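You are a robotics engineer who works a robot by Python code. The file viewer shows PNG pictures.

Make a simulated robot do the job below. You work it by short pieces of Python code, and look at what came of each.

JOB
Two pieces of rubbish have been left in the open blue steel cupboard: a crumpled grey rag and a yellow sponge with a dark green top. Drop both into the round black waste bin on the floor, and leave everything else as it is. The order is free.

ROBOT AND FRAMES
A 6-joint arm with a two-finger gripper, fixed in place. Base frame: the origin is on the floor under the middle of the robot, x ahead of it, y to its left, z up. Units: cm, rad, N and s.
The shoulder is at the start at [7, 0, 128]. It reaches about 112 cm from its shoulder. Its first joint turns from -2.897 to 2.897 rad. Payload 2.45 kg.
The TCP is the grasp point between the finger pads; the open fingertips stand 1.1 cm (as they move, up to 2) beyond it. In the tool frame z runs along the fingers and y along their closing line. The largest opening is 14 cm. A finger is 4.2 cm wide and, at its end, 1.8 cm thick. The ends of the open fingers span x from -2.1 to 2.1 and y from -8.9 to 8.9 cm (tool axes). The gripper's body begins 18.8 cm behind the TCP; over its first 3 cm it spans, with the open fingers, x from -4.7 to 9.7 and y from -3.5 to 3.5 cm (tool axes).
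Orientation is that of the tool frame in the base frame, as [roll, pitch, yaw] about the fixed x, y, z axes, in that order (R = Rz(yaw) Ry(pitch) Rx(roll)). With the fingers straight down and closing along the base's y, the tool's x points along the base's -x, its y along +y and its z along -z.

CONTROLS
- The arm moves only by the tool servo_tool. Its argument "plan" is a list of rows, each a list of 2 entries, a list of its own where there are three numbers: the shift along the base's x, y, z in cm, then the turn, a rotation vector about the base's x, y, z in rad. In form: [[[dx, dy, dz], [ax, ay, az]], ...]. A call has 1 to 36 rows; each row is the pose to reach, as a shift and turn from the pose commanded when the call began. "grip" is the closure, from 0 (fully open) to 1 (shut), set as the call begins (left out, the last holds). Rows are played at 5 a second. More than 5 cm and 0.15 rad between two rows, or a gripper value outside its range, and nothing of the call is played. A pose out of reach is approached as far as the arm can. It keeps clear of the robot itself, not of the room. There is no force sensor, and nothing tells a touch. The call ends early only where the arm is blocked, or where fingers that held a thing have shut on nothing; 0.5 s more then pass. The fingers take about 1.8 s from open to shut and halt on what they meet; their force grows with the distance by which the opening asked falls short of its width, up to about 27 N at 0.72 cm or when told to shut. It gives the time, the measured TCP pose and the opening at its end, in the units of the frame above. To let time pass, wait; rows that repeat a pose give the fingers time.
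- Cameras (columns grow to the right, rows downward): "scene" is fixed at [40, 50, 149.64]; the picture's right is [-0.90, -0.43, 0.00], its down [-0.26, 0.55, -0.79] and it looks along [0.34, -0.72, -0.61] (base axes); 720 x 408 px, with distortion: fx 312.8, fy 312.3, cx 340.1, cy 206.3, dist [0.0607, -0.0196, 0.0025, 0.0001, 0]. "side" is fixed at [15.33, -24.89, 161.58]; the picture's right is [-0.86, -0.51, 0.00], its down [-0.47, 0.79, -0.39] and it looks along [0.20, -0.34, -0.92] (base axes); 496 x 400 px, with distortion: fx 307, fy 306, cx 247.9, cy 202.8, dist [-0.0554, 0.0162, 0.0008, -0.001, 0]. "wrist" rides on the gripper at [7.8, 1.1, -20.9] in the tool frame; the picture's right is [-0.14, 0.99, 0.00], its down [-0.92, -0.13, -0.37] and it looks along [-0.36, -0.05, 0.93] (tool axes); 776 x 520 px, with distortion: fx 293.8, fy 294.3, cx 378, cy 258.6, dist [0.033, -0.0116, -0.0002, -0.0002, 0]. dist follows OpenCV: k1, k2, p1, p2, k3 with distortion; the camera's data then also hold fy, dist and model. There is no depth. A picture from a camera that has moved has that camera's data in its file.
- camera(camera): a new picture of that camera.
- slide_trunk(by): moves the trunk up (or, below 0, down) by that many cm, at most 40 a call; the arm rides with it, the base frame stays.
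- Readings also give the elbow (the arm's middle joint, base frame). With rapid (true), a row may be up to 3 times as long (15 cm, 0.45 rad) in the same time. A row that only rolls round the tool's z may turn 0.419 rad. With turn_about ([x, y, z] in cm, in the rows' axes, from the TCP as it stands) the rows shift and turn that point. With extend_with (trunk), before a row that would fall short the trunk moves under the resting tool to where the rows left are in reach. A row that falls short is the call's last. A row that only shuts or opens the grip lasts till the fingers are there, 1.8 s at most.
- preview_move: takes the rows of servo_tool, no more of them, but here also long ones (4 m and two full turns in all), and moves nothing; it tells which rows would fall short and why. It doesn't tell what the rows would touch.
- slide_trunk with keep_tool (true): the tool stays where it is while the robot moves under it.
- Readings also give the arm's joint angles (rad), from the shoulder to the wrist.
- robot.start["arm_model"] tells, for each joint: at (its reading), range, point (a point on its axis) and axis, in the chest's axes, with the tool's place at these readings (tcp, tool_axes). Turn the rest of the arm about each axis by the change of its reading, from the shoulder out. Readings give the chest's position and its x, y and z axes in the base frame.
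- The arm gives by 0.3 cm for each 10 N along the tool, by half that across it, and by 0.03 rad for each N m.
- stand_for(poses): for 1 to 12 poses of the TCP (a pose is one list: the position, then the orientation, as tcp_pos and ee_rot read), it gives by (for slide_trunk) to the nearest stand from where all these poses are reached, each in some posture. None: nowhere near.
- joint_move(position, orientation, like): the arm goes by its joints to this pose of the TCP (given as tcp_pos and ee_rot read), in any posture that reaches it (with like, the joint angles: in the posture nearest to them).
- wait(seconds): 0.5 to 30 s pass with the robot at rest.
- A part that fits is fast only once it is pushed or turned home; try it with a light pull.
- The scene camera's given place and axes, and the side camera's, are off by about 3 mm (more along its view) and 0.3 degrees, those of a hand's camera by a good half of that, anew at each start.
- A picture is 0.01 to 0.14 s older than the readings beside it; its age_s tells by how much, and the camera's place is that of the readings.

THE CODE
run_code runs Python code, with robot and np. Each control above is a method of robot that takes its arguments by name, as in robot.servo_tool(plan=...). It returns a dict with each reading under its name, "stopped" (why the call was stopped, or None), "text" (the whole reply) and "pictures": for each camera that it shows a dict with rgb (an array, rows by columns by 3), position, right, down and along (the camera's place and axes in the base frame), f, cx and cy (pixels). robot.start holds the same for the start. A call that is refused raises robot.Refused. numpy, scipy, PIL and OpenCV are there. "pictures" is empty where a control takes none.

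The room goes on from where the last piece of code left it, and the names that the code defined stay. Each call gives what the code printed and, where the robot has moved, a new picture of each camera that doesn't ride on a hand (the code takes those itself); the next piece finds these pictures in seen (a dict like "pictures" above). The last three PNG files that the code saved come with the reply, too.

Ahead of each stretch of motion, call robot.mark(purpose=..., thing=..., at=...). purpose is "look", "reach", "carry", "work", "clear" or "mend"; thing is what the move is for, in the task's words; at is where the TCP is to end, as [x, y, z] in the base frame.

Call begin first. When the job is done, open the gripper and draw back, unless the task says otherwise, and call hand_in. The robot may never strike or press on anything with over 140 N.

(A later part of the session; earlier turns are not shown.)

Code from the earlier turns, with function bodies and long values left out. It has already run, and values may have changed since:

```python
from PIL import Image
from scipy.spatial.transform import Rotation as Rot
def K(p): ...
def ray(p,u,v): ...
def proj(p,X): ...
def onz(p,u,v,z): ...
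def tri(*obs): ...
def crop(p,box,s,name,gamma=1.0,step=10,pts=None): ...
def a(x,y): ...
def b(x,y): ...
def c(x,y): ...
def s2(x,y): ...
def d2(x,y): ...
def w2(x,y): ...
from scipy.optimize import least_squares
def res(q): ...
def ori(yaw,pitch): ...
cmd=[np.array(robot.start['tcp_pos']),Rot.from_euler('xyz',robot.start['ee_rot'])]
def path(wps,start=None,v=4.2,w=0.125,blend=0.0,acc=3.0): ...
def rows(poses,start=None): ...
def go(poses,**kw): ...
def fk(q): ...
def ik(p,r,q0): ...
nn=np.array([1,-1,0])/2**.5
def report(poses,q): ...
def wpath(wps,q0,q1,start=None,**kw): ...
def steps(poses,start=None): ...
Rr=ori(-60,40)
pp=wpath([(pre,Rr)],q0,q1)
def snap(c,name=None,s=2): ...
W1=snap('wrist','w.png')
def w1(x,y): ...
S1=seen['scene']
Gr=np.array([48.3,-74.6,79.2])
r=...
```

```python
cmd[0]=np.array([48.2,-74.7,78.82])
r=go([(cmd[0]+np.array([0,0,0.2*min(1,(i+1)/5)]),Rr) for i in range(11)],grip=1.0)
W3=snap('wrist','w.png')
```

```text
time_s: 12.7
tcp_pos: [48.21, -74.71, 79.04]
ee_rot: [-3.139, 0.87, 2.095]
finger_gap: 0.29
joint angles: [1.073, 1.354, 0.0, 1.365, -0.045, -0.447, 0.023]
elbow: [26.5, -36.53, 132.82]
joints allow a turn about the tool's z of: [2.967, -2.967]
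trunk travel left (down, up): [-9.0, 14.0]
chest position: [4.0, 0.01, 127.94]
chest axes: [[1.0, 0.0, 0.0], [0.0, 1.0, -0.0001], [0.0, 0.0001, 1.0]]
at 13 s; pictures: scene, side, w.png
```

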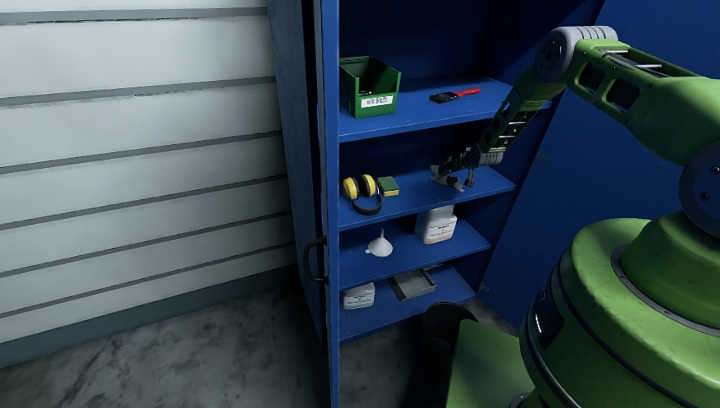

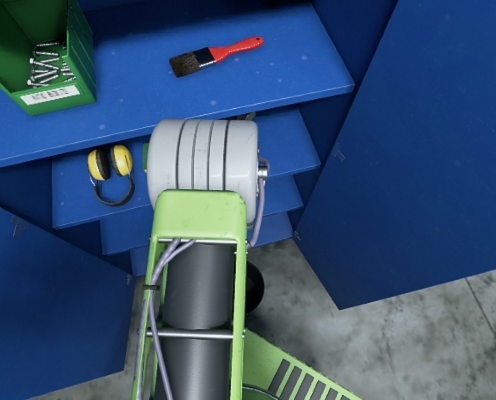

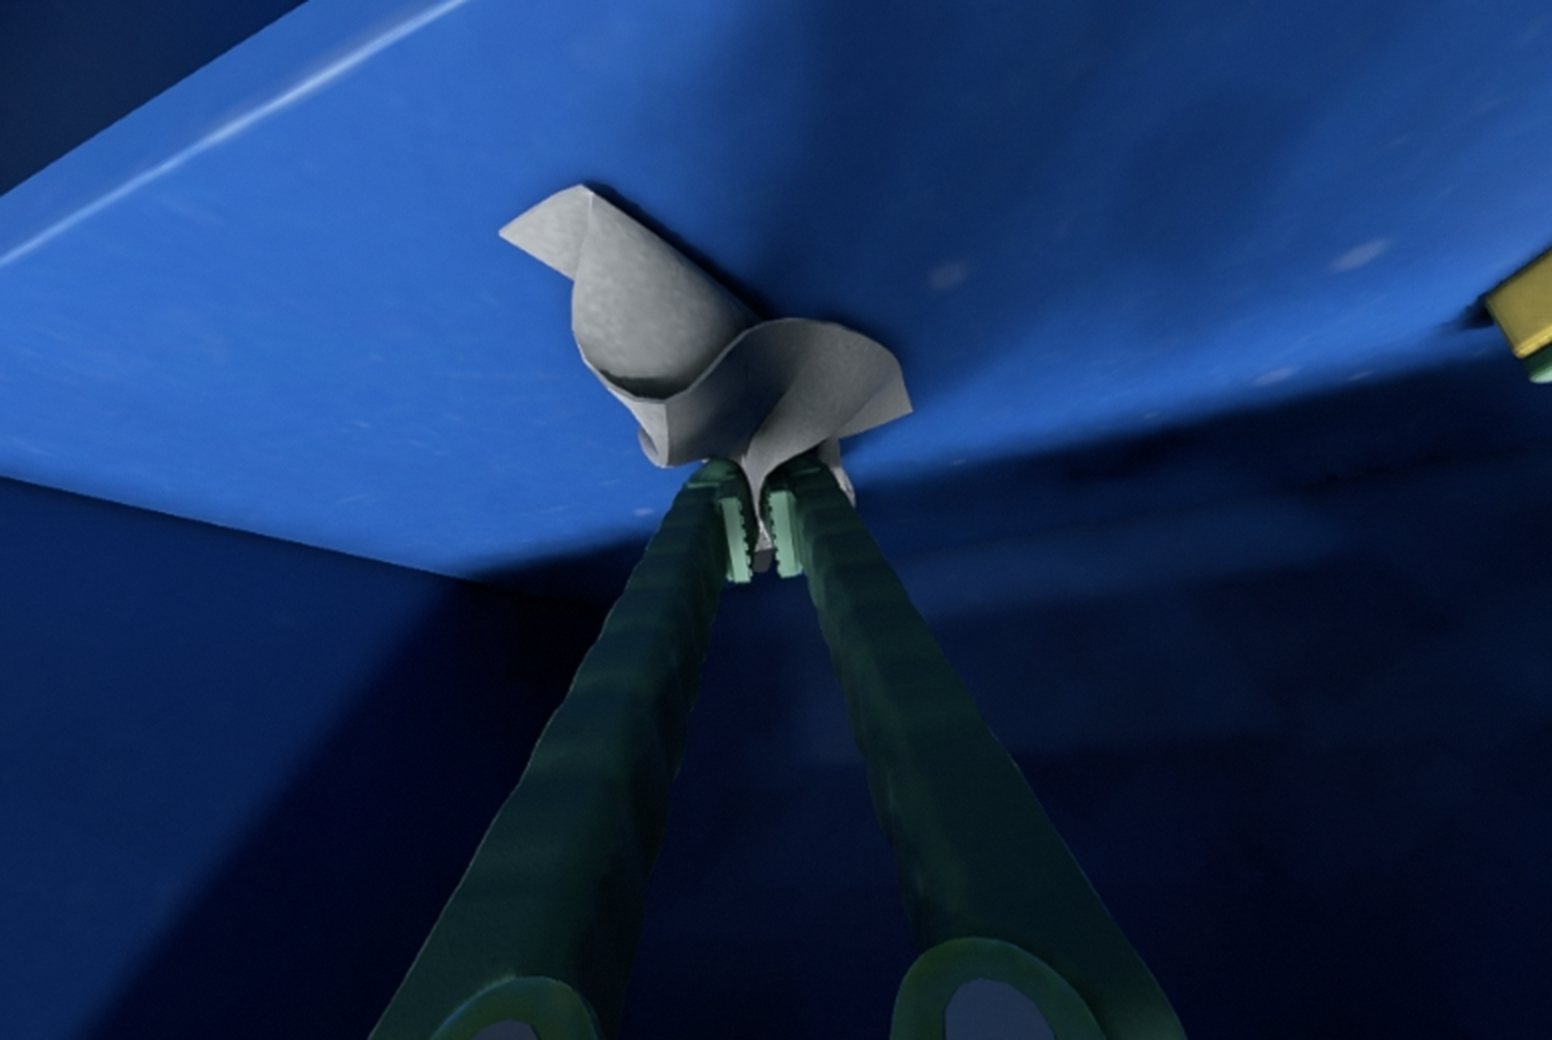

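```python
def axd(o,c0=(0,0)):
    p,d=ray(*o); t=((np.array(c0)-p[:2])@d[:2])/(d[:2]@d[:2]); x=p+t*d; return x,np.linalg.norm(x[:2]-c0)
for o in [s2(1040,670),s2(1110,530),s2(1150,475),s2(1075,770),w2(1552,725),w2(1420,660),w2(1552,105)]: print(axd(o))
def rep2(poses,q):
    for p,r_ in poses:
        q=ik(p,r_,q);_,_,J=fk(q)
        pts=np.r_[np.linspace(J[3],J[4],8),np.linspace(J[4],J[5],15),np.linspace(J[5],p,20)]
        ds=[np.hypot(np.maximum(71.1-pts@nn,0),np.maximum(np.abs(pts[:,2]-z)-1.2,0)).min() for z in (109.6,74.8,39.8)]
        cam=p+r_.apply([9.7,1.1,-22])
        print(p,'q',q[[0,1,3,4,5,6]],'wr_rad %.0f'%np.hypot(*J[5][:2]),'cam',cam,'r %.0f'%np.hypot(*cam[:2]),'shelves',np.array(ds).round(0))
    return q
pp=path([((44.6,-68.3,88.0),ori(-60,39)),((35,-51,88),ori(-57,51)),((30.5,-41,72),ori(-50,72)),((29.6,-39,52),ori(-42,76))],blend=2,v=4.0)
print(len(pp),steps(pp)); rep2(pp+[(np.array([29.6,-39,37]),ori(-40,77))],np.array(r['joint angles']))
print(robot.preview_move(plan=rows(pp+[(np.array([29.6,-39,37]),ori(-40,77))]))['text'])
```

```text
(array([18.84, -6.99, 77.52]), np.float64(20.09285925550839))
(array([ 20.11,  -7.02, 101.84]), np.float64(21.29915125993008))
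(array([ 19.71,  -7.01, 109.44]), np.float64(20.924605931836382))
(array([10.48, -5.57, 62.9 ]), np.float64(11.863436956674203))
(array([ 16.85, -11.99,  98.57]), np.float64(20.68102242589001))
(array([ 17.11, -12.44,  92.61]), np.float64(21.149302785116074))
(array([-12.03,  -0.77,  80.97]), np.float64(12.055742981761123))
21 (np.float64(3.946396041223938), 0.07711868632744093)
[ 48.   -74.34  79.53] q [ 1.07  1.34  1.4  -0.05 -0.46  0.02] wr_rad 64 cam [ 37.4  -53.79  86.22] r 66 shelves [11.  4. 39.]
[ 47.39 -73.26  81.04] q [ 1.08  1.29  1.47 -0.05 -0.5   0.02] wr_rad 63 cam [ 36.79 -52.69  87.66] r 64 shelves [11.  5. 40.]
[ 46.38 -71.46  83.56] q [ 1.08  1.21  1.59 -0.04 -0.54  0.02] wr_rad 61 cam [ 35.76 -50.87  90.06] r 62 shelves [11.  8. 43.]
[ 44.93 -68.87  85.61] q [ 1.08  1.13  1.72 -0.05 -0.58  0.02] wr_rad 58 cam [ 34.27 -48.36  92.34] r 59 shelves [11. 10. 45.]
[ 43.35 -66.04  87.1 ] q [ 1.08  1.07  1.84 -0.05 -0.62  0.02] wr_rad 55 cam [ 32.65 -45.7   94.26] r 56 shelves [12. 11. 46.]
[ 41.61 -62.91  87.88] q [ 1.09  1.01  1.95 -0.07 -0.64  0.01] wr_rad 52 cam [ 30.87 -42.84  95.71] r 53 shelves [13. 12. 47.]
[ 39.72 -59.51  88.  ] q [ 1.09  0.97  2.05 -0.08 -0.66  0.01] wr_rad 49 cam [ 28.96 -39.83  96.73] r 49 shelves [15. 12. 47.]
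[ 37.86 -56.13  87.83] q [ 1.1   0.93  2.14 -0.09 -0.67  0.01] wr_rad 46 cam [ 27.09 -36.91  97.53] r 46 shelves [17. 13. 47.]
[ 36.21 -53.06  86.94] q [ 1.1   0.92  2.2  -0.11 -0.67 -0.  ] wr_rad 44 cam [ 25.46 -34.43  97.74] r 43 shelves [20. 14. 47.]
[ 34.81 -50.33  85.29] q [ 1.11  0.93  2.24 -0.12 -0.66 -0.01] wr_rad 42 cam [ 24.12 -32.44  97.32] r 40 shelves [22. 14. 46.]
[ 33.64 -47.93  82.87] q [ 1.11  0.96  2.25 -0.13 -0.63 -0.03] wr_rad 41 cam [ 23.07 -30.95  96.25] r 39 shelves [25. 15. 44.]
[ 32.68 -45.84  79.74] q [ 1.11  1.01  2.23 -0.14 -0.59 -0.04] wr_rad 41 cam [ 22.33 -29.94  94.55] r 37 shelves [27. 16. 42.]
[ 31.81 -43.91  76.44] q [ 1.1   1.07  2.2  -0.15 -0.55 -0.06] wr_rad 41 cam [ 21.74 -29.14  92.56] r 36 shelves [29. 18. 40.]
[ 31.11 -42.36  72.99] q [ 1.1   1.15  2.15 -0.15 -0.52 -0.08] wr_rad 41 cam [ 21.25 -28.59  90.09] r 36 shelves [29. 19. 37.]
[ 30.59 -41.19  69.38] q [ 1.1   1.23  2.1  -0.16 -0.5  -0.1 ] wr_rad 41 cam [ 20.84 -28.25  87.18] r 35 shelves [28. 21. 35.]
[ 30.23 -40.41  65.62] q [ 1.1   1.31  2.03 -0.17 -0.49 -0.12] wr_rad 41 cam [ 20.48 -28.12  83.87] r 35 shelves [27. 23. 32.]
[ 30.04 -39.97  61.71] q [ 1.1   1.4   1.95 -0.18 -0.48 -0.14] wr_rad 41 cam [ 20.14 -28.16  80.2 ] r 35 shelves [26. 24. 30.]
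[ 29.86 -39.58  57.79] q [ 1.11  1.5   1.86 -0.19 -0.47 -0.15] wr_rad 41 cam [ 19.83 -28.22  76.49] r 34 shelves [25. 25. 28.]
[ 29.72 -39.26  54.57] q [ 1.11  1.57  1.78 -0.2  -0.45 -0.16] wr_rad 41 cam [ 19.58 -28.28  73.43] r 34 shelves [25. 26. 26.]
[ 29.63 -39.06  52.64] q [ 1.11  1.61  1.72 -0.21 -0.44 -0.17] wr_rad 41 cam [ 19.43 -28.31  71.61] r 34 shelves [25. 27. 25.]
[ 29.6 -39.   52. ] q [ 1.11  1.63  1.71 -0.21 -0.43 -0.17] wr_rad 41 cam [ 19.39 -28.32  71.  ] r 34 shelves [26. 27. 25.]
[ 29.6 -39.   37. ] q [ 1.11  2.01  1.18 -0.35 -0.27 -0.06] wr_rad 42 cam [ 19.28 -28.9   56.25] r 35 shelves [31. 29. 23.]
every row is in reach
at 13 s; pictures: scene, side
```

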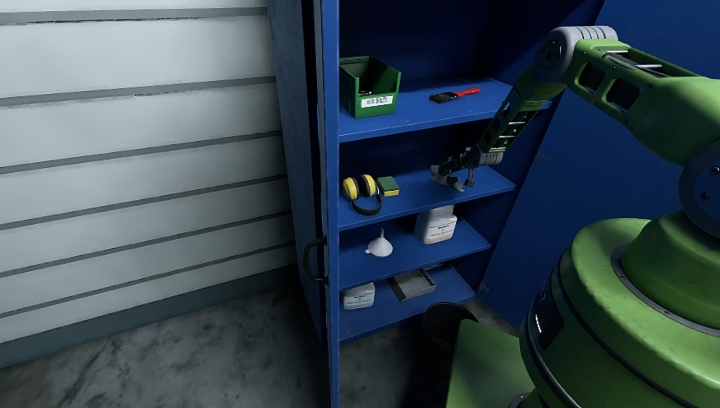

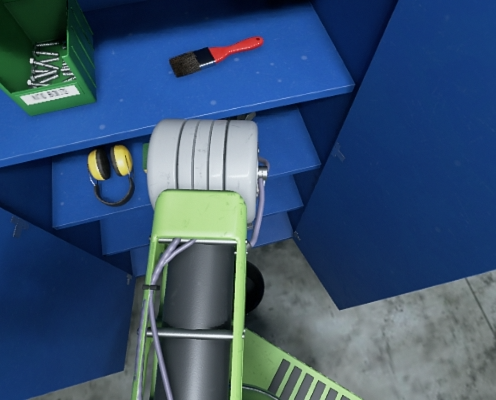

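```python
robot.mark(purpose='carry',thing='crumpled grey rag',at=[29.6,-39.0,40.0])
r=go(pp)
W4=snap('wrist','w.png')
S4=snap('scene'); crop(S4,(400,130,620,380),4,'b.png',0.6)
```

```text
time_s: 17.2
tcp_pos: [29.85, -39.04, 52.06]
ee_rot: [3.135, 0.245, 2.403]
finger_gap: 0.23
joint angles: [1.108, 1.628, 0.0, 1.703, -0.227, -0.426, -0.152]
elbow: [25.58, -37.05, 121.44]
joints allow a turn about the tool's z of: [3.142, -2.793]
trunk travel left (down, up): [-9.0, 14.0]
chest position: [4.03, 0.01, 127.93]
chest axes: [[1.0, 0.0, -0.0002], [0.0, 1.0, -0.0001], [0.0002, 0.0001, 1.0]]
at 18 s; pictures: scene, side, w.png, b.png
```

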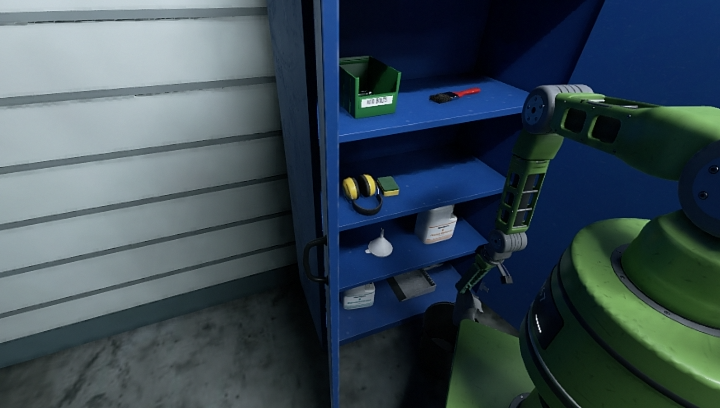

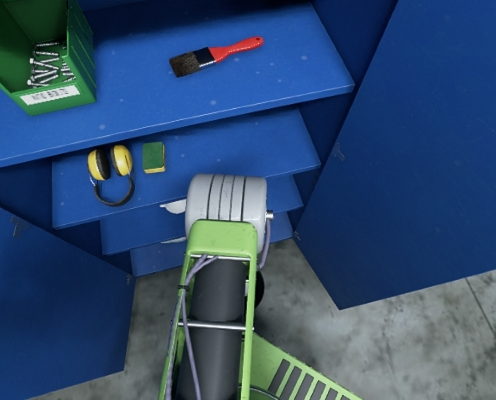

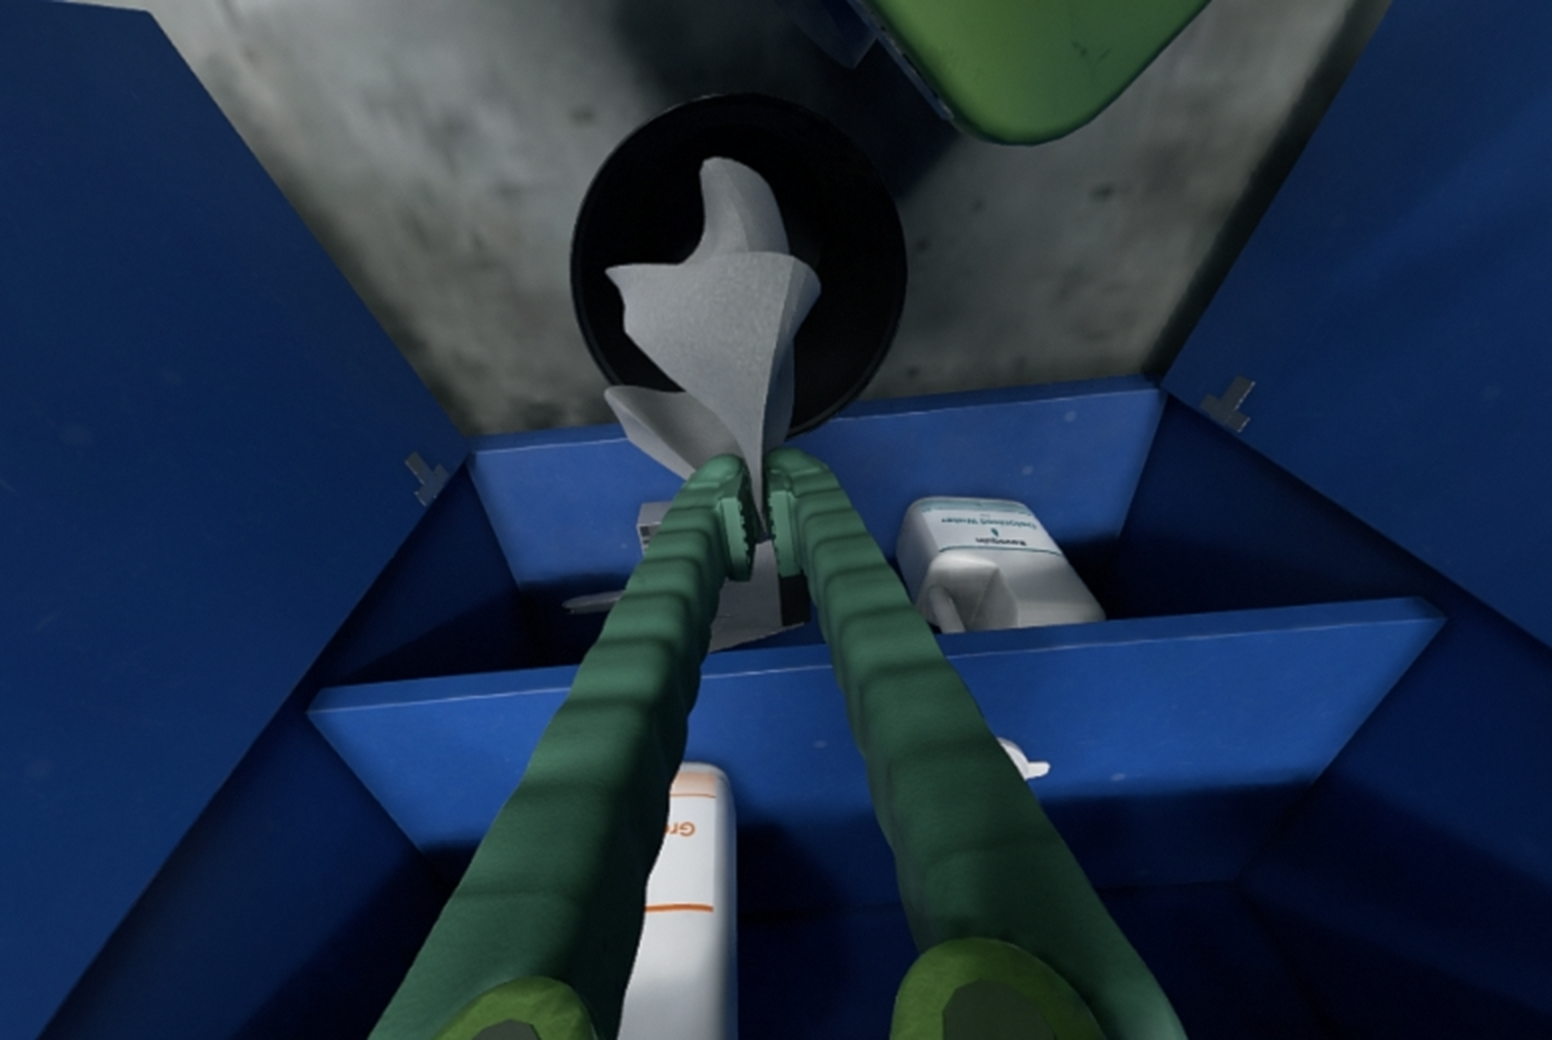

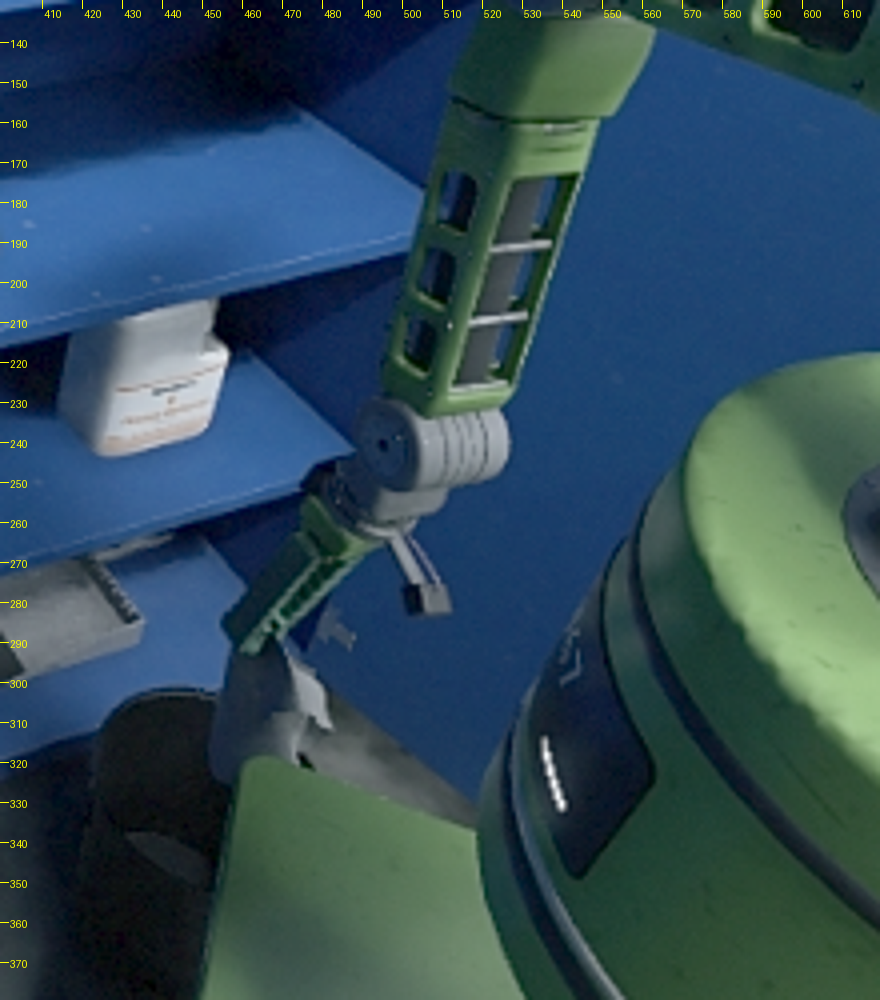

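```python
def w4(x,y): return (W4,x/2-.5,y/2-.5)
def s4(x,y): return (S4,400+x/4-.5,130+y/4-.5)
rim4=[w4(*p) for p in [(570,265),(585,190),(630,130),(690,97),(800,103),(870,160),(907,265),(890,345),(840,412),(595,365)]]
for z in (26,27,28):
    pts=np.array([onz(*o,z)[:2] for o in rim4]); print(z,least_squares(lambda q:np.linalg.norm(pts-q[:2],axis=1)-q[2],[29,-38,12]).x)
print(tri(w4(606,270),s4(332,729)),tri(w4(818,285),s4(215,780)),tri(w4(715,158),s4(290,800)))
for z in (36,39,42): print(onz(*w4(715,158),z),onz(*w4(604,392),z),onz(*w4(818,285),z))
tgt=(np.array([30.8,-39.4,38.0]),ori(-40,77))
rep2([tgt],np.array(r['joint angles']))
print(robot.preview_move(plan=rows(path([tgt])))['text'])
```

```text
26 [ 29.16 -38.74  12.18]
27 [ 28.98 -38.54  11.9 ]
28 [ 28.8  -38.34  11.63]
(array([ 21.1 , -38.22,  42.98]), array([0.29, 0.29])) (array([ 30.06, -33.23,  35.94]), array([0.25, 0.25])) (array([ 22.72, -32.3 ,  38.08]), array([0.66, 0.66]))
[ 22.15 -32.28  36.  ] [ 24.37 -46.37  36.  ] [ 30.27 -33.34  36.  ]
[ 22.06 -32.07  39.  ] [ 24.09 -44.94  39.  ] [ 29.48 -33.04  39.  ]
[ 21.97 -31.86  42.  ] [ 23.81 -43.51  42.  ] [ 28.68 -32.74  42.  ]
[ 30.8 -39.4  38. ] q [ 1.09  1.98  1.19 -0.34 -0.26 -0.05] wr_rad 43 cam [ 20.48 -29.3   57.25] r 36 shelves [30. 28. 21.]
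every row is in reach
at 18 s; pictures: scene, side
```

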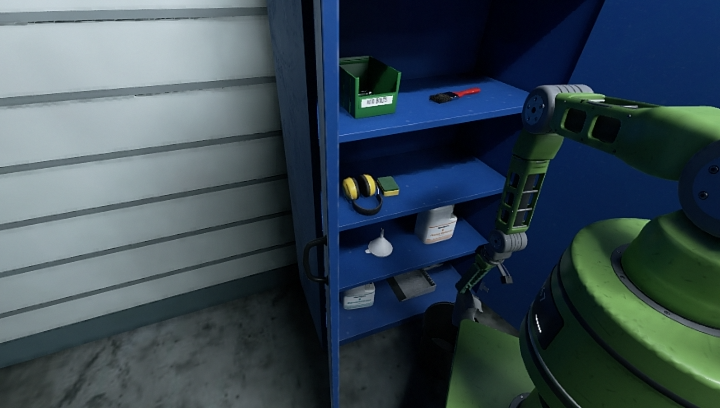

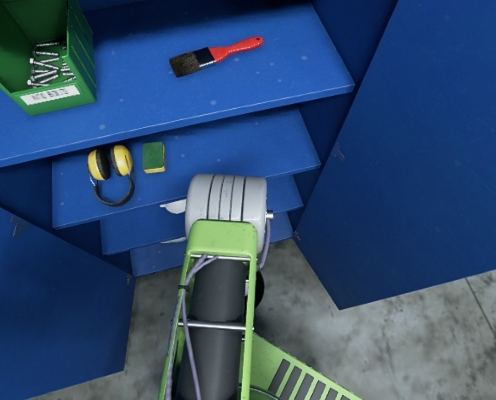

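```python
tgt=(np.array([32.1,-39.8,38.0]),ori(-42,75))
pp=path([tgt],v=3.4)
rep2([tgt],np.array(r['joint angles']))
pv=robot.preview_move(plan=rows(pp))['text'];print(pv)
if 'every row' in pv:
    robot.mark(purpose='carry',thing='crumpled grey rag',at=[32.1,-39.8,38.0])
    r=go(pp)
    W5=snap('wrist')
    if r['stopped'] is None and np.linalg.norm(np.array(r['tcp_pos'])-tgt[0])<1:
        robot.mark(purpose='clear',thing='crumpled grey rag',at=[32.1,-39.8,38.0])
        r=go([tgt],grip=0.42)
    W6=snap('wrist')
    crop(W5,(200,0,560,320),3,'a.png',0.6,step=20);crop(W6,(200,0,560,320),3,'b.png',0.6,step=20)
```

```text
[ 32.1 -39.8  38. ] q [ 1.07  1.99  1.19 -0.3  -0.29 -0.04] wr_rad 43 cam [ 21.64 -28.9   56.74] r 36 shelves [30. 28. 20.]
every row is in reach
time_s: 20.2
tcp_pos: [32.06, -39.82, 37.94]
ee_rot: [3.14, 0.258, 2.414]
finger_gap: 0.23
joint angles: [1.068, 1.99, 0.0, 1.18, -0.312, -0.284, -0.028]
elbow: [24.55, -31.95, 107.36]
joints allow a turn about the tool's z of: [2.967, -2.967]
trunk travel left (down, up): [-9.0, 14.0]
chest position: [4.0, -0.0, 127.94]
chest axes: [[1.0, 0.0, 0.0], [0.0, 1.0, 0.0], [0.0, 0.0, 1.0]]
time_s: 22.1
tcp_pos: [32.06, -39.82, 37.95]
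ee_rot: [3.141, 0.261, 2.411]
finger_gap: 8.13
joint angles: [1.066, 1.99, 0.0, 1.182, -0.307, -0.286, -0.03]
elbow: [24.7, -31.88, 107.37]
joints allow a turn about the tool's z of: [2.967, -2.967]
trunk travel left (down, up): [-9.0, 14.0]
chest position: [4.0, -0.0, 127.94]
chest axes: [[1.0, 0.0, 0.0], [0.0, 1.0, 0.0], [0.0, 0.0, 1.0]]
at 22 s; pictures: scene, side, a.png, b.png
```

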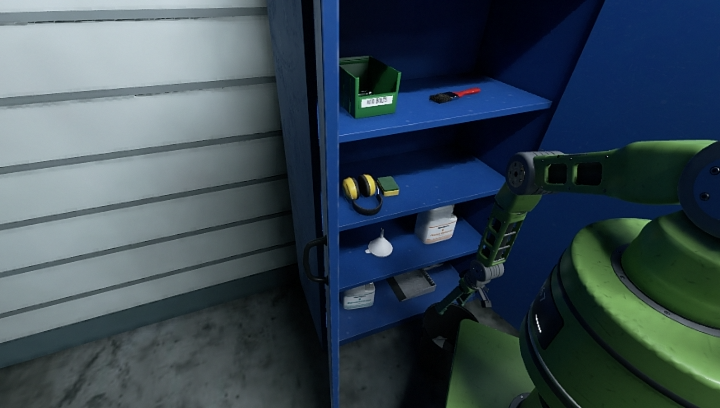

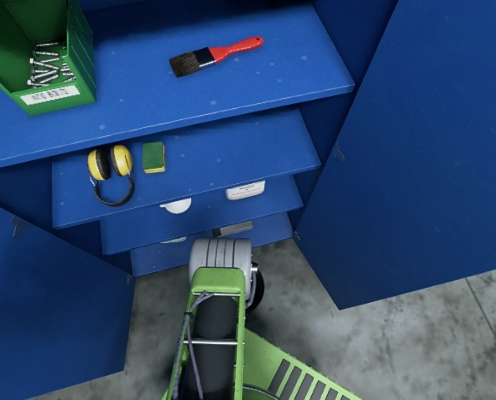

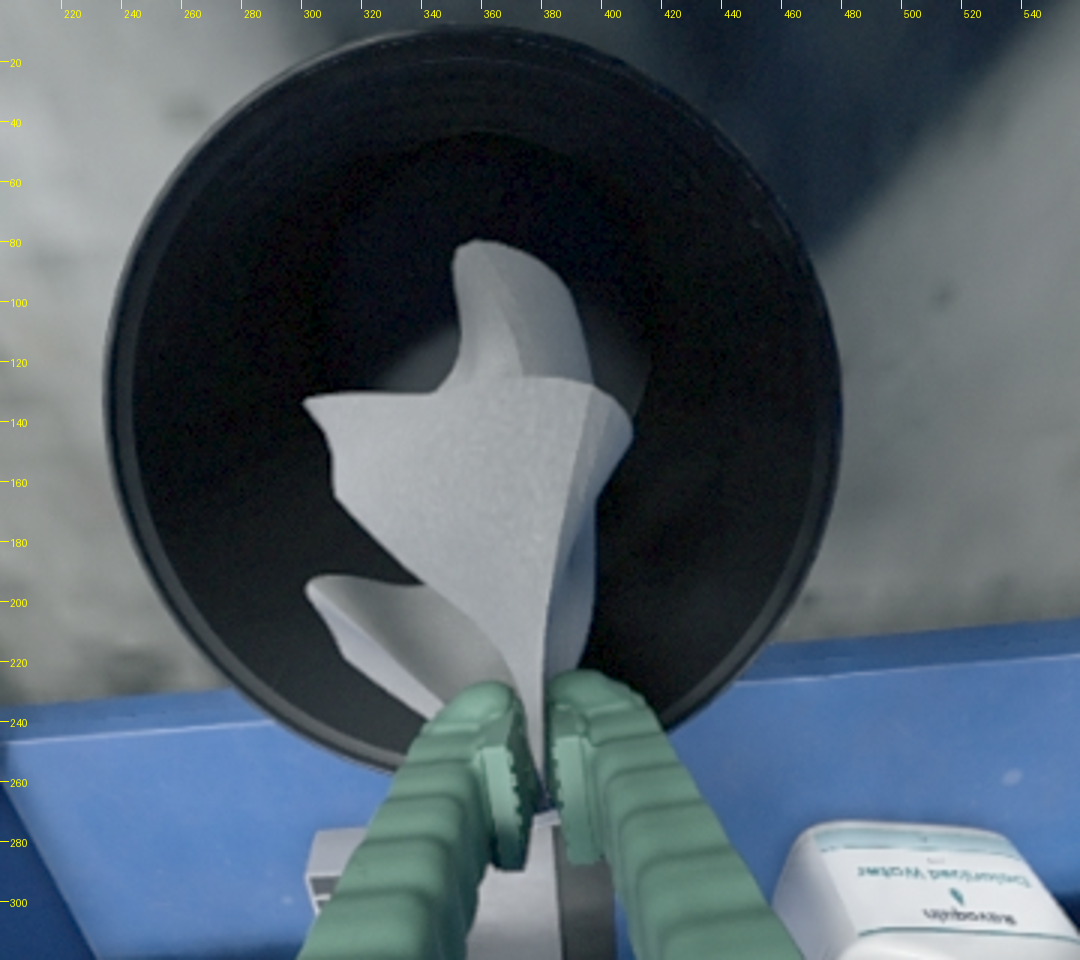

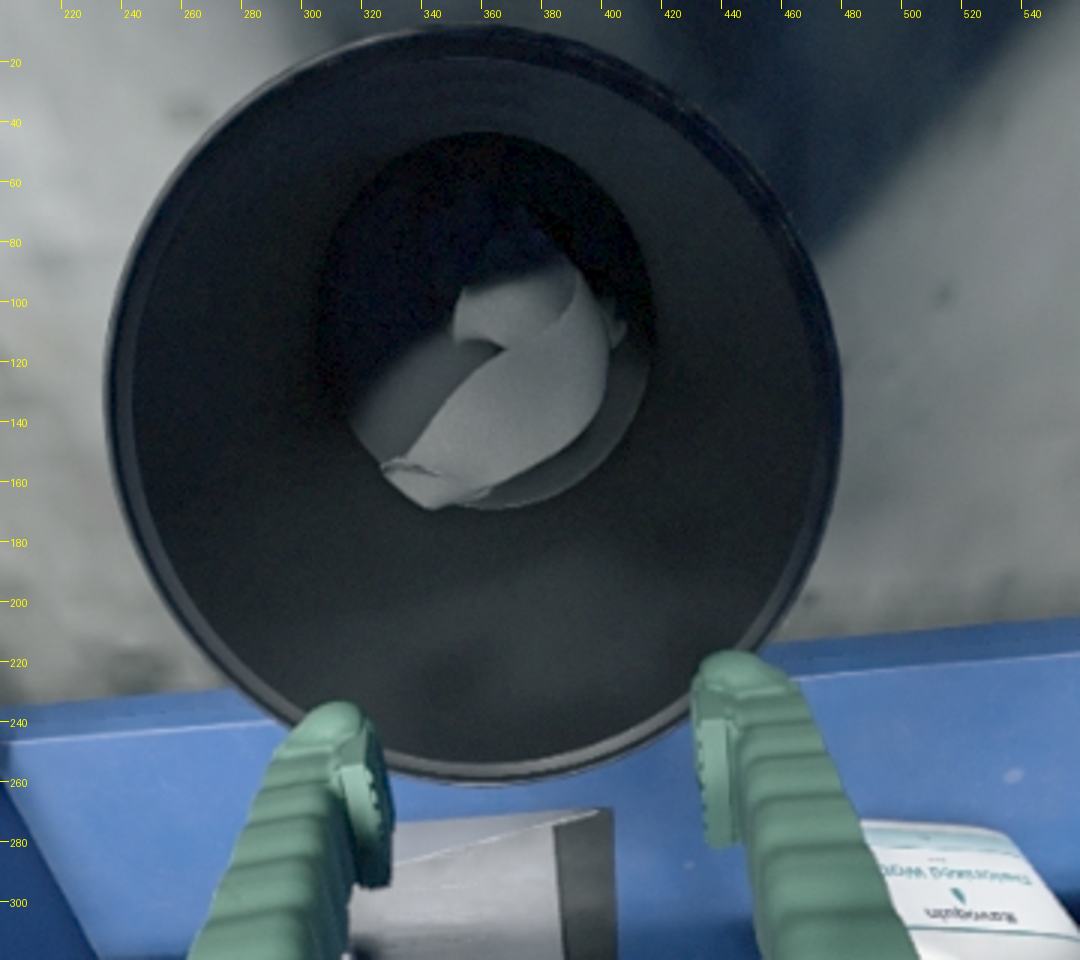

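```python
Rs=ori(-52.5,40); Gs=np.array([67.7,-54.6,79.1]); pre=Gs-11*Rs.apply([0,0,1])
pp=path([((50,-38.5,88),ori(-50,47)),(pre,Rs)],blend=2.5,v=4.3)
print(len(pp),steps(pp)); rep2(pp+[(Gs,Rs)],np.array(r['joint angles']))
print(robot.preview_move(plan=rows(pp+[(Gs,Rs)]))['text'])
```

```text
20 (np.float64(4.091738487120896), 0.03911732494687506)
[ 32.32 -39.78  38.62] q [ 1.06  1.97  1.21 -0.28 -0.31 -0.05] wr_rad 43 cam [ 21.8  -28.79  57.27] r 36 shelves [30. 28. 20.]
[ 32.98 -39.74  40.46] q [ 1.05  1.93  1.29 -0.24 -0.36 -0.07] wr_rad 43 cam [ 22.29 -28.45  58.83] r 36 shelves [29. 28. 20.]
[ 34.07 -39.66  43.52] q [ 1.03  1.85  1.41 -0.2  -0.43 -0.08] wr_rad 42 cam [ 23.1  -27.89  61.41] r 36 shelves [27. 27. 19.]
[ 35.45 -39.56  47.35] q [ 1.    1.77  1.53 -0.16 -0.51 -0.09] wr_rad 42 cam [ 24.14 -27.19  64.63] r 36 shelves [26. 26. 19.]
[ 36.83 -39.46  51.2 ] q [ 0.97  1.68  1.65 -0.13 -0.58 -0.08] wr_rad 42 cam [ 25.21 -26.51  67.84] r 37 shelves [24. 24. 20.]
[ 38.21 -39.36  55.06] q [ 0.94  1.6   1.76 -0.1  -0.65 -0.07] wr_rad 42 cam [ 26.3  -25.85  71.03] r 37 shelves [24. 22. 21.]
[ 39.58 -39.26  58.91] q [ 0.91  1.53  1.85 -0.07 -0.7  -0.05] wr_rad 41 cam [ 27.42 -25.2   74.19] r 37 shelves [24. 20. 24.]
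[ 40.96 -39.16  62.76] q [ 0.87  1.45  1.94 -0.04 -0.75 -0.04] wr_rad 41 cam [ 28.56 -24.56  77.33] r 38 shelves [24. 18. 26.]
[ 42.34 -39.06  66.61] q [ 0.84  1.37  2.01 -0.01 -0.79 -0.02] wr_rad 41 cam [ 29.72 -23.95  80.45] r 38 shelves [25. 15. 29.]
[ 43.72 -38.96  70.46] q [ 0.8   1.29  2.08  0.02 -0.81 -0.  ] wr_rad 41 cam [ 30.91 -23.35  83.56] r 39 shelves [26. 13. 32.]
[ 45.1  -38.86  74.31] q [ 0.77  1.21  2.15  0.06 -0.84  0.01] wr_rad 41 cam [ 32.12 -22.77  86.64] r 39 shelves [27. 12. 35.]
[ 46.48 -38.76  78.15] q [ 0.73  1.13  2.2   0.1  -0.85  0.02] wr_rad 41 cam [ 33.37 -22.21  89.69] r 40 shelves [27. 11. 39.]
[ 48.1  -38.99  81.45] q [ 0.7   1.06  2.23  0.14 -0.84  0.03] wr_rad 42 cam [ 34.88 -22.    92.21] r 41 shelves [24. 11. 42.]
[ 50.06 -39.67  83.96] q [ 0.67  1.02  2.23  0.18 -0.83  0.02] wr_rad 43 cam [ 36.77 -22.26  93.95] r 43 shelves [22. 11. 44.]
[ 52.36 -40.81  85.69] q [ 0.65  0.99  2.19  0.22 -0.8   0.01] wr_rad 45 cam [ 39.04 -23.02  94.92] r 45 shelves [19. 11. 45.]
[ 54.92 -42.32  86.81] q [ 0.63  0.99  2.14  0.26 -0.78 -0.01] wr_rad 47 cam [ 41.6  -24.15  95.28] r 48 shelves [17. 11. 46.]
[ 57.94 -44.45  86.84] q [ 0.62  1.02  2.04  0.3  -0.75 -0.03] wr_rad 51 cam [ 44.66 -25.93  94.59] r 52 shelves [15. 11. 46.]
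[ 60.52 -46.38  86.47] q [ 0.62  1.05  1.95  0.34 -0.72 -0.06] wr_rad 53 cam [ 47.29 -27.59  93.64] r 55 shelves [14. 10. 45.]
[ 62.06 -47.53  86.24] q [ 0.61  1.08  1.89  0.36 -0.7  -0.08] wr_rad 55 cam [ 48.86 -28.6   93.07] r 57 shelves [13. 10. 45.]
[ 62.57 -47.91  86.17] q [ 0.61  1.09  1.87  0.37 -0.7  -0.09] wr_rad 56 cam [ 49.39 -28.93  92.88] r 57 shelves [12. 10. 45.]
[ 67.7 -54.6  79.1] q [ 0.65  1.31  1.49  0.39 -0.55 -0.16] wr_rad 63 cam [ 54.52 -35.61  85.81] r 65 shelves [11.  3. 38.]
every row is in reach
at 22 s; pictures: scene, side
```

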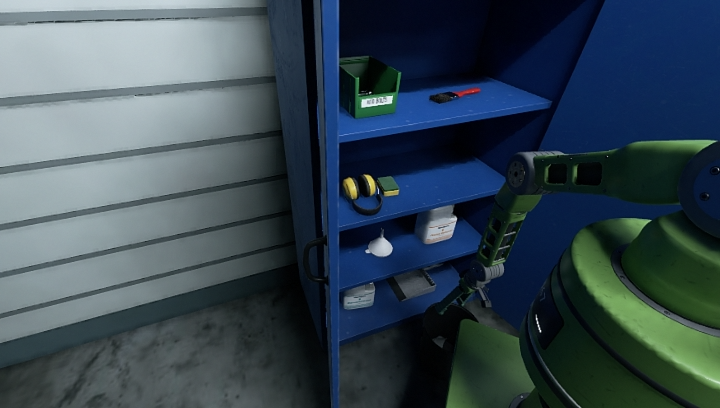

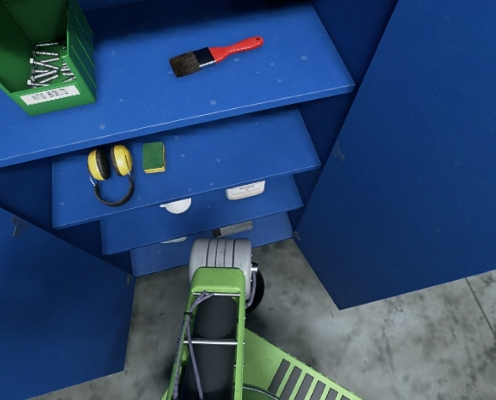

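```python
robot.mark(purpose='reach',thing='yellow sponge with a dark green top',at=[float(x) for x in Gs])
r=go(pp)
W7=snap('wrist','w.png')
crop(W7,(300,90,520,270),6,'a.png',0.8)
```

```text
time_s: 26.7
tcp_pos: [62.77, -47.74, 86.14]
ee_rot: [3.136, 0.867, 2.222]
finger_gap: 8.13
joint angles: [0.609, 1.086, 0.0, 1.869, 0.363, -0.691, -0.082]
elbow: [38.67, -22.11, 143.91]
joints allow a turn about the tool's z of: [2.967, -2.793]
trunk travel left (down, up): [-9.0, 14.0]
chest position: [4.0, 0.01, 127.94]
chest axes: [[1.0, 0.0, 0.0], [0.0, 1.0, -0.0001], [0.0, 0.0001, 1.0]]
at 27 s; pictures: scene, side, w.png, a.png
```

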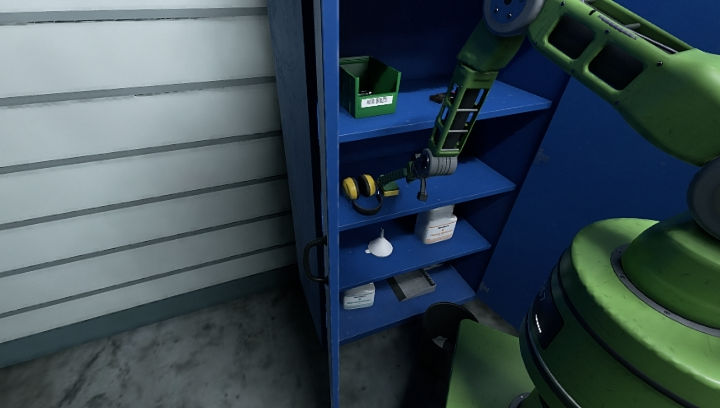

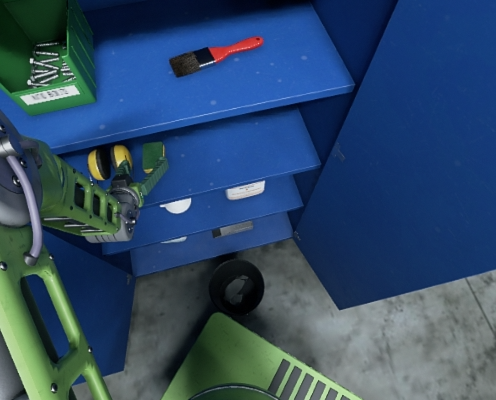

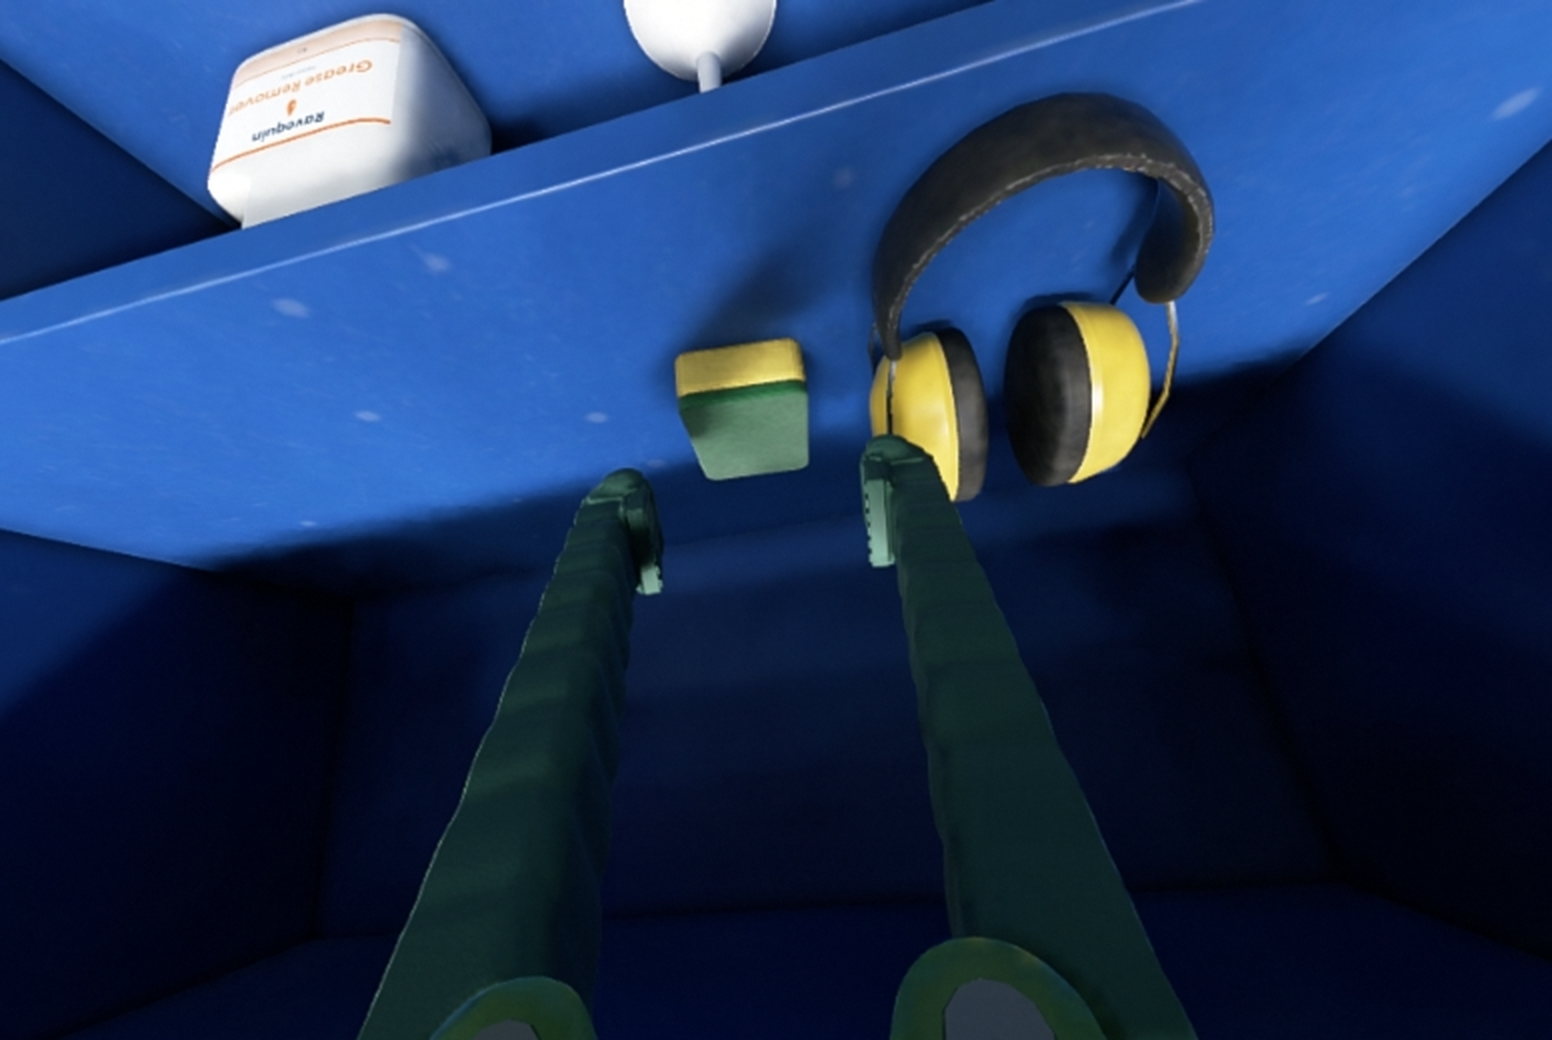

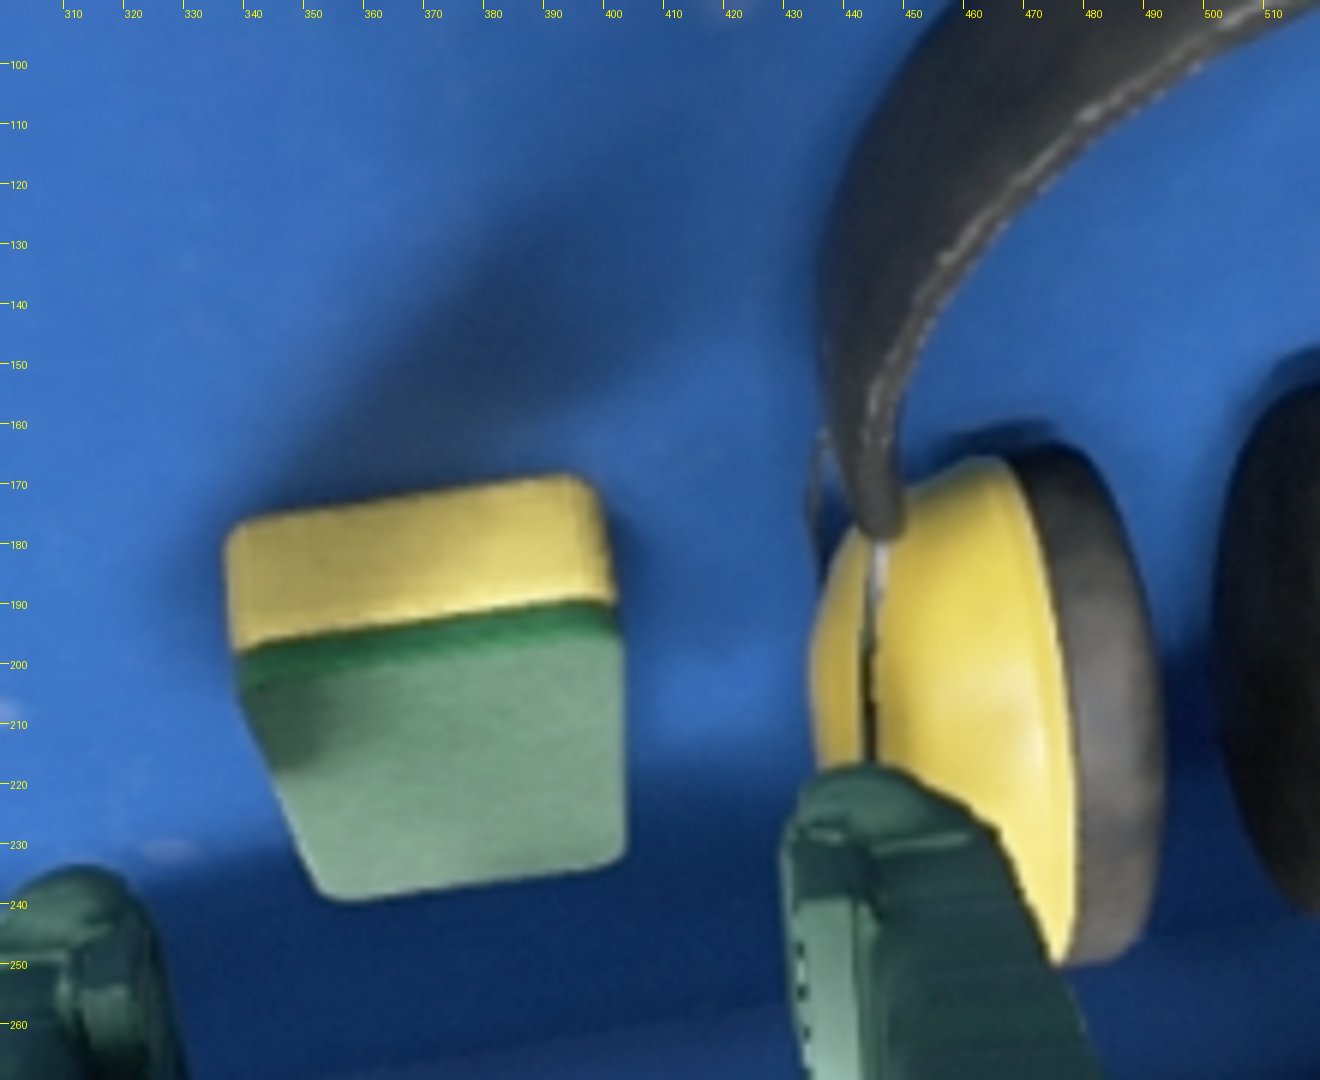

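```python
def w7(x,y): return (W7,300+x/6-.5,90+y/6-.5)
def w7b(x,y): return (W7,x/2-.5,y/2-.5)
print('spots',tri(w7b(596,417),w1(1104,263)),tri(w7b(367,416),w1(857,275)),tri(w7b(290,307),w1(936,69)))
lat=Rs.apply([0,1,0]); fw=np.array([lat[1],-lat[0],0])
def loc(p): return np.array([(p-Gs)@fw,(p-Gs)@lat,p[2]])
for n_,o,z in [('FRb',w7(222,525),76),('FLb',w7(592,470),76),('FR',w7(235,690),79.1),('FL',w7(623,635),79.1),('BR',w7(322,905),79.1),('BL',w7(628,862),79.1),('cup',w7(808,660),79.5),('wire low',w7(806,500),77.5),('band',w7(816,300),76.3),('bandtop',w7(875,420),80),('wiretop',w7(872,600),81)]:
    print(n_,loc(onz(*o,z)))
print('tri BR',loc(tri(w7(322,905),w1(1228,344))[0]),'BL',loc(tri(w7(628,862),w1(1378,315))[0]),'FR',loc(tri(w7(235,690),w1(1352,196))[0]))
print('band end',loc(tri(w7(880,540),b(355,503),a(390,398))[0]))
print('tcp',loc(np.array(r['tcp_pos'])),'cmd',loc(cmd[0]))
Rm=Rot.from_euler('xyz',r['ee_rot']);tp=np.array(r['tcp_pos'])
def ontool(o,x):
    p,d=ray(*o);p=Rm.inv().apply(p-tp);d=Rm.inv().apply(d);return p+d*(x-p[0])/d[0]
for o in [w7(782,850),w7(1000,830),w7(860,762),w7b(648,487),w7b(582,500),w7b(627,468),w7b(960,520),w7b(1000,625),w7b(1040,720)]: print(ontool(o,2.0))
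```

```text
spots (array([ 61.09, -61.02,  75.79]), array([0.01, 0.01])) (array([ 49.9 , -65.26,  75.85]), array([0.02, 0.02])) (array([ 47.17, -56.86,  75.82]), array([0.03, 0.03]))
FRb [-4.18 -3.26 76.  ]
FLb [-4.18  3.03 76.  ]
FR [-4.09 -3.27 79.1 ]
FL [-4.07  3.12 79.1 ]
BR [ 5.25 -3.42 79.1 ]
BL [ 5.2   3.17 79.1 ]
cup [-3.11  6.14 79.5 ]
wire low [-4.67  6.3  77.5 ]
band [-7.84  6.35 76.3 ]
bandtop [-9.98  6.27 80.  ]
wiretop [-7.29  6.39 81.  ]
tri BR [ 4.78 -3.35 79.34] BL [ 5.06  3.17 79.22] FR [-3.87 -3.32 78.96]
band end [-7.73  6.7  80.16]
tcp [-8.44  0.26 86.14] cmd [-8.43 -0.   86.17]
[ 2.    3.58 -2.98]
[ 2.    5.78 -3.31]
[2.   5.04 0.12]
[ 2.   -3.4  -2.46]
[ 2.   -5.51 -2.92]
[ 2.   -4.69  0.31]
[ 2.    5.   -8.32]
[  2.     4.25 -12.68]
[  2.     3.92 -14.87]
at 27 s; pictures: none, as the robot has not moved
```

```python
G2=Gs-0.17*lat+0.2*fw
robot.mark(purpose='reach',thing='yellow sponge with a dark green top',at=[float(x) for x in G2])
r=go(path([(G2,Rs)],v=2.3),grip=0.455)
print(loc(np.array(r['tcp_pos'])))
W8=snap('wrist')
crop(W8,(260,120,560,330),4,'a.png',0.7)
```

```text
time_s: 28.7
tcp_pos: [67.66, -54.91, 79.23]
ee_rot: [3.136, 0.873, 2.223]
finger_gap: 7.64
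joint angles: [0.66, 1.316, 0.0, 1.487, 0.375, -0.55, -0.157]
elbow: [39.8, -25.31, 134.83]
joints allow a turn about the tool's z of: [3.142, -2.793]
trunk travel left (down, up): [-9.0, 14.0]
chest position: [4.0, -0.0, 127.94]
chest axes: [[1.0, 0.0, 0.0], [0.0, 1.0, 0.0], [0.0, 0.0, 1.0]]
[ 0.22 -0.22 79.23]
at 29 s; pictures: scene, side, a.png
```

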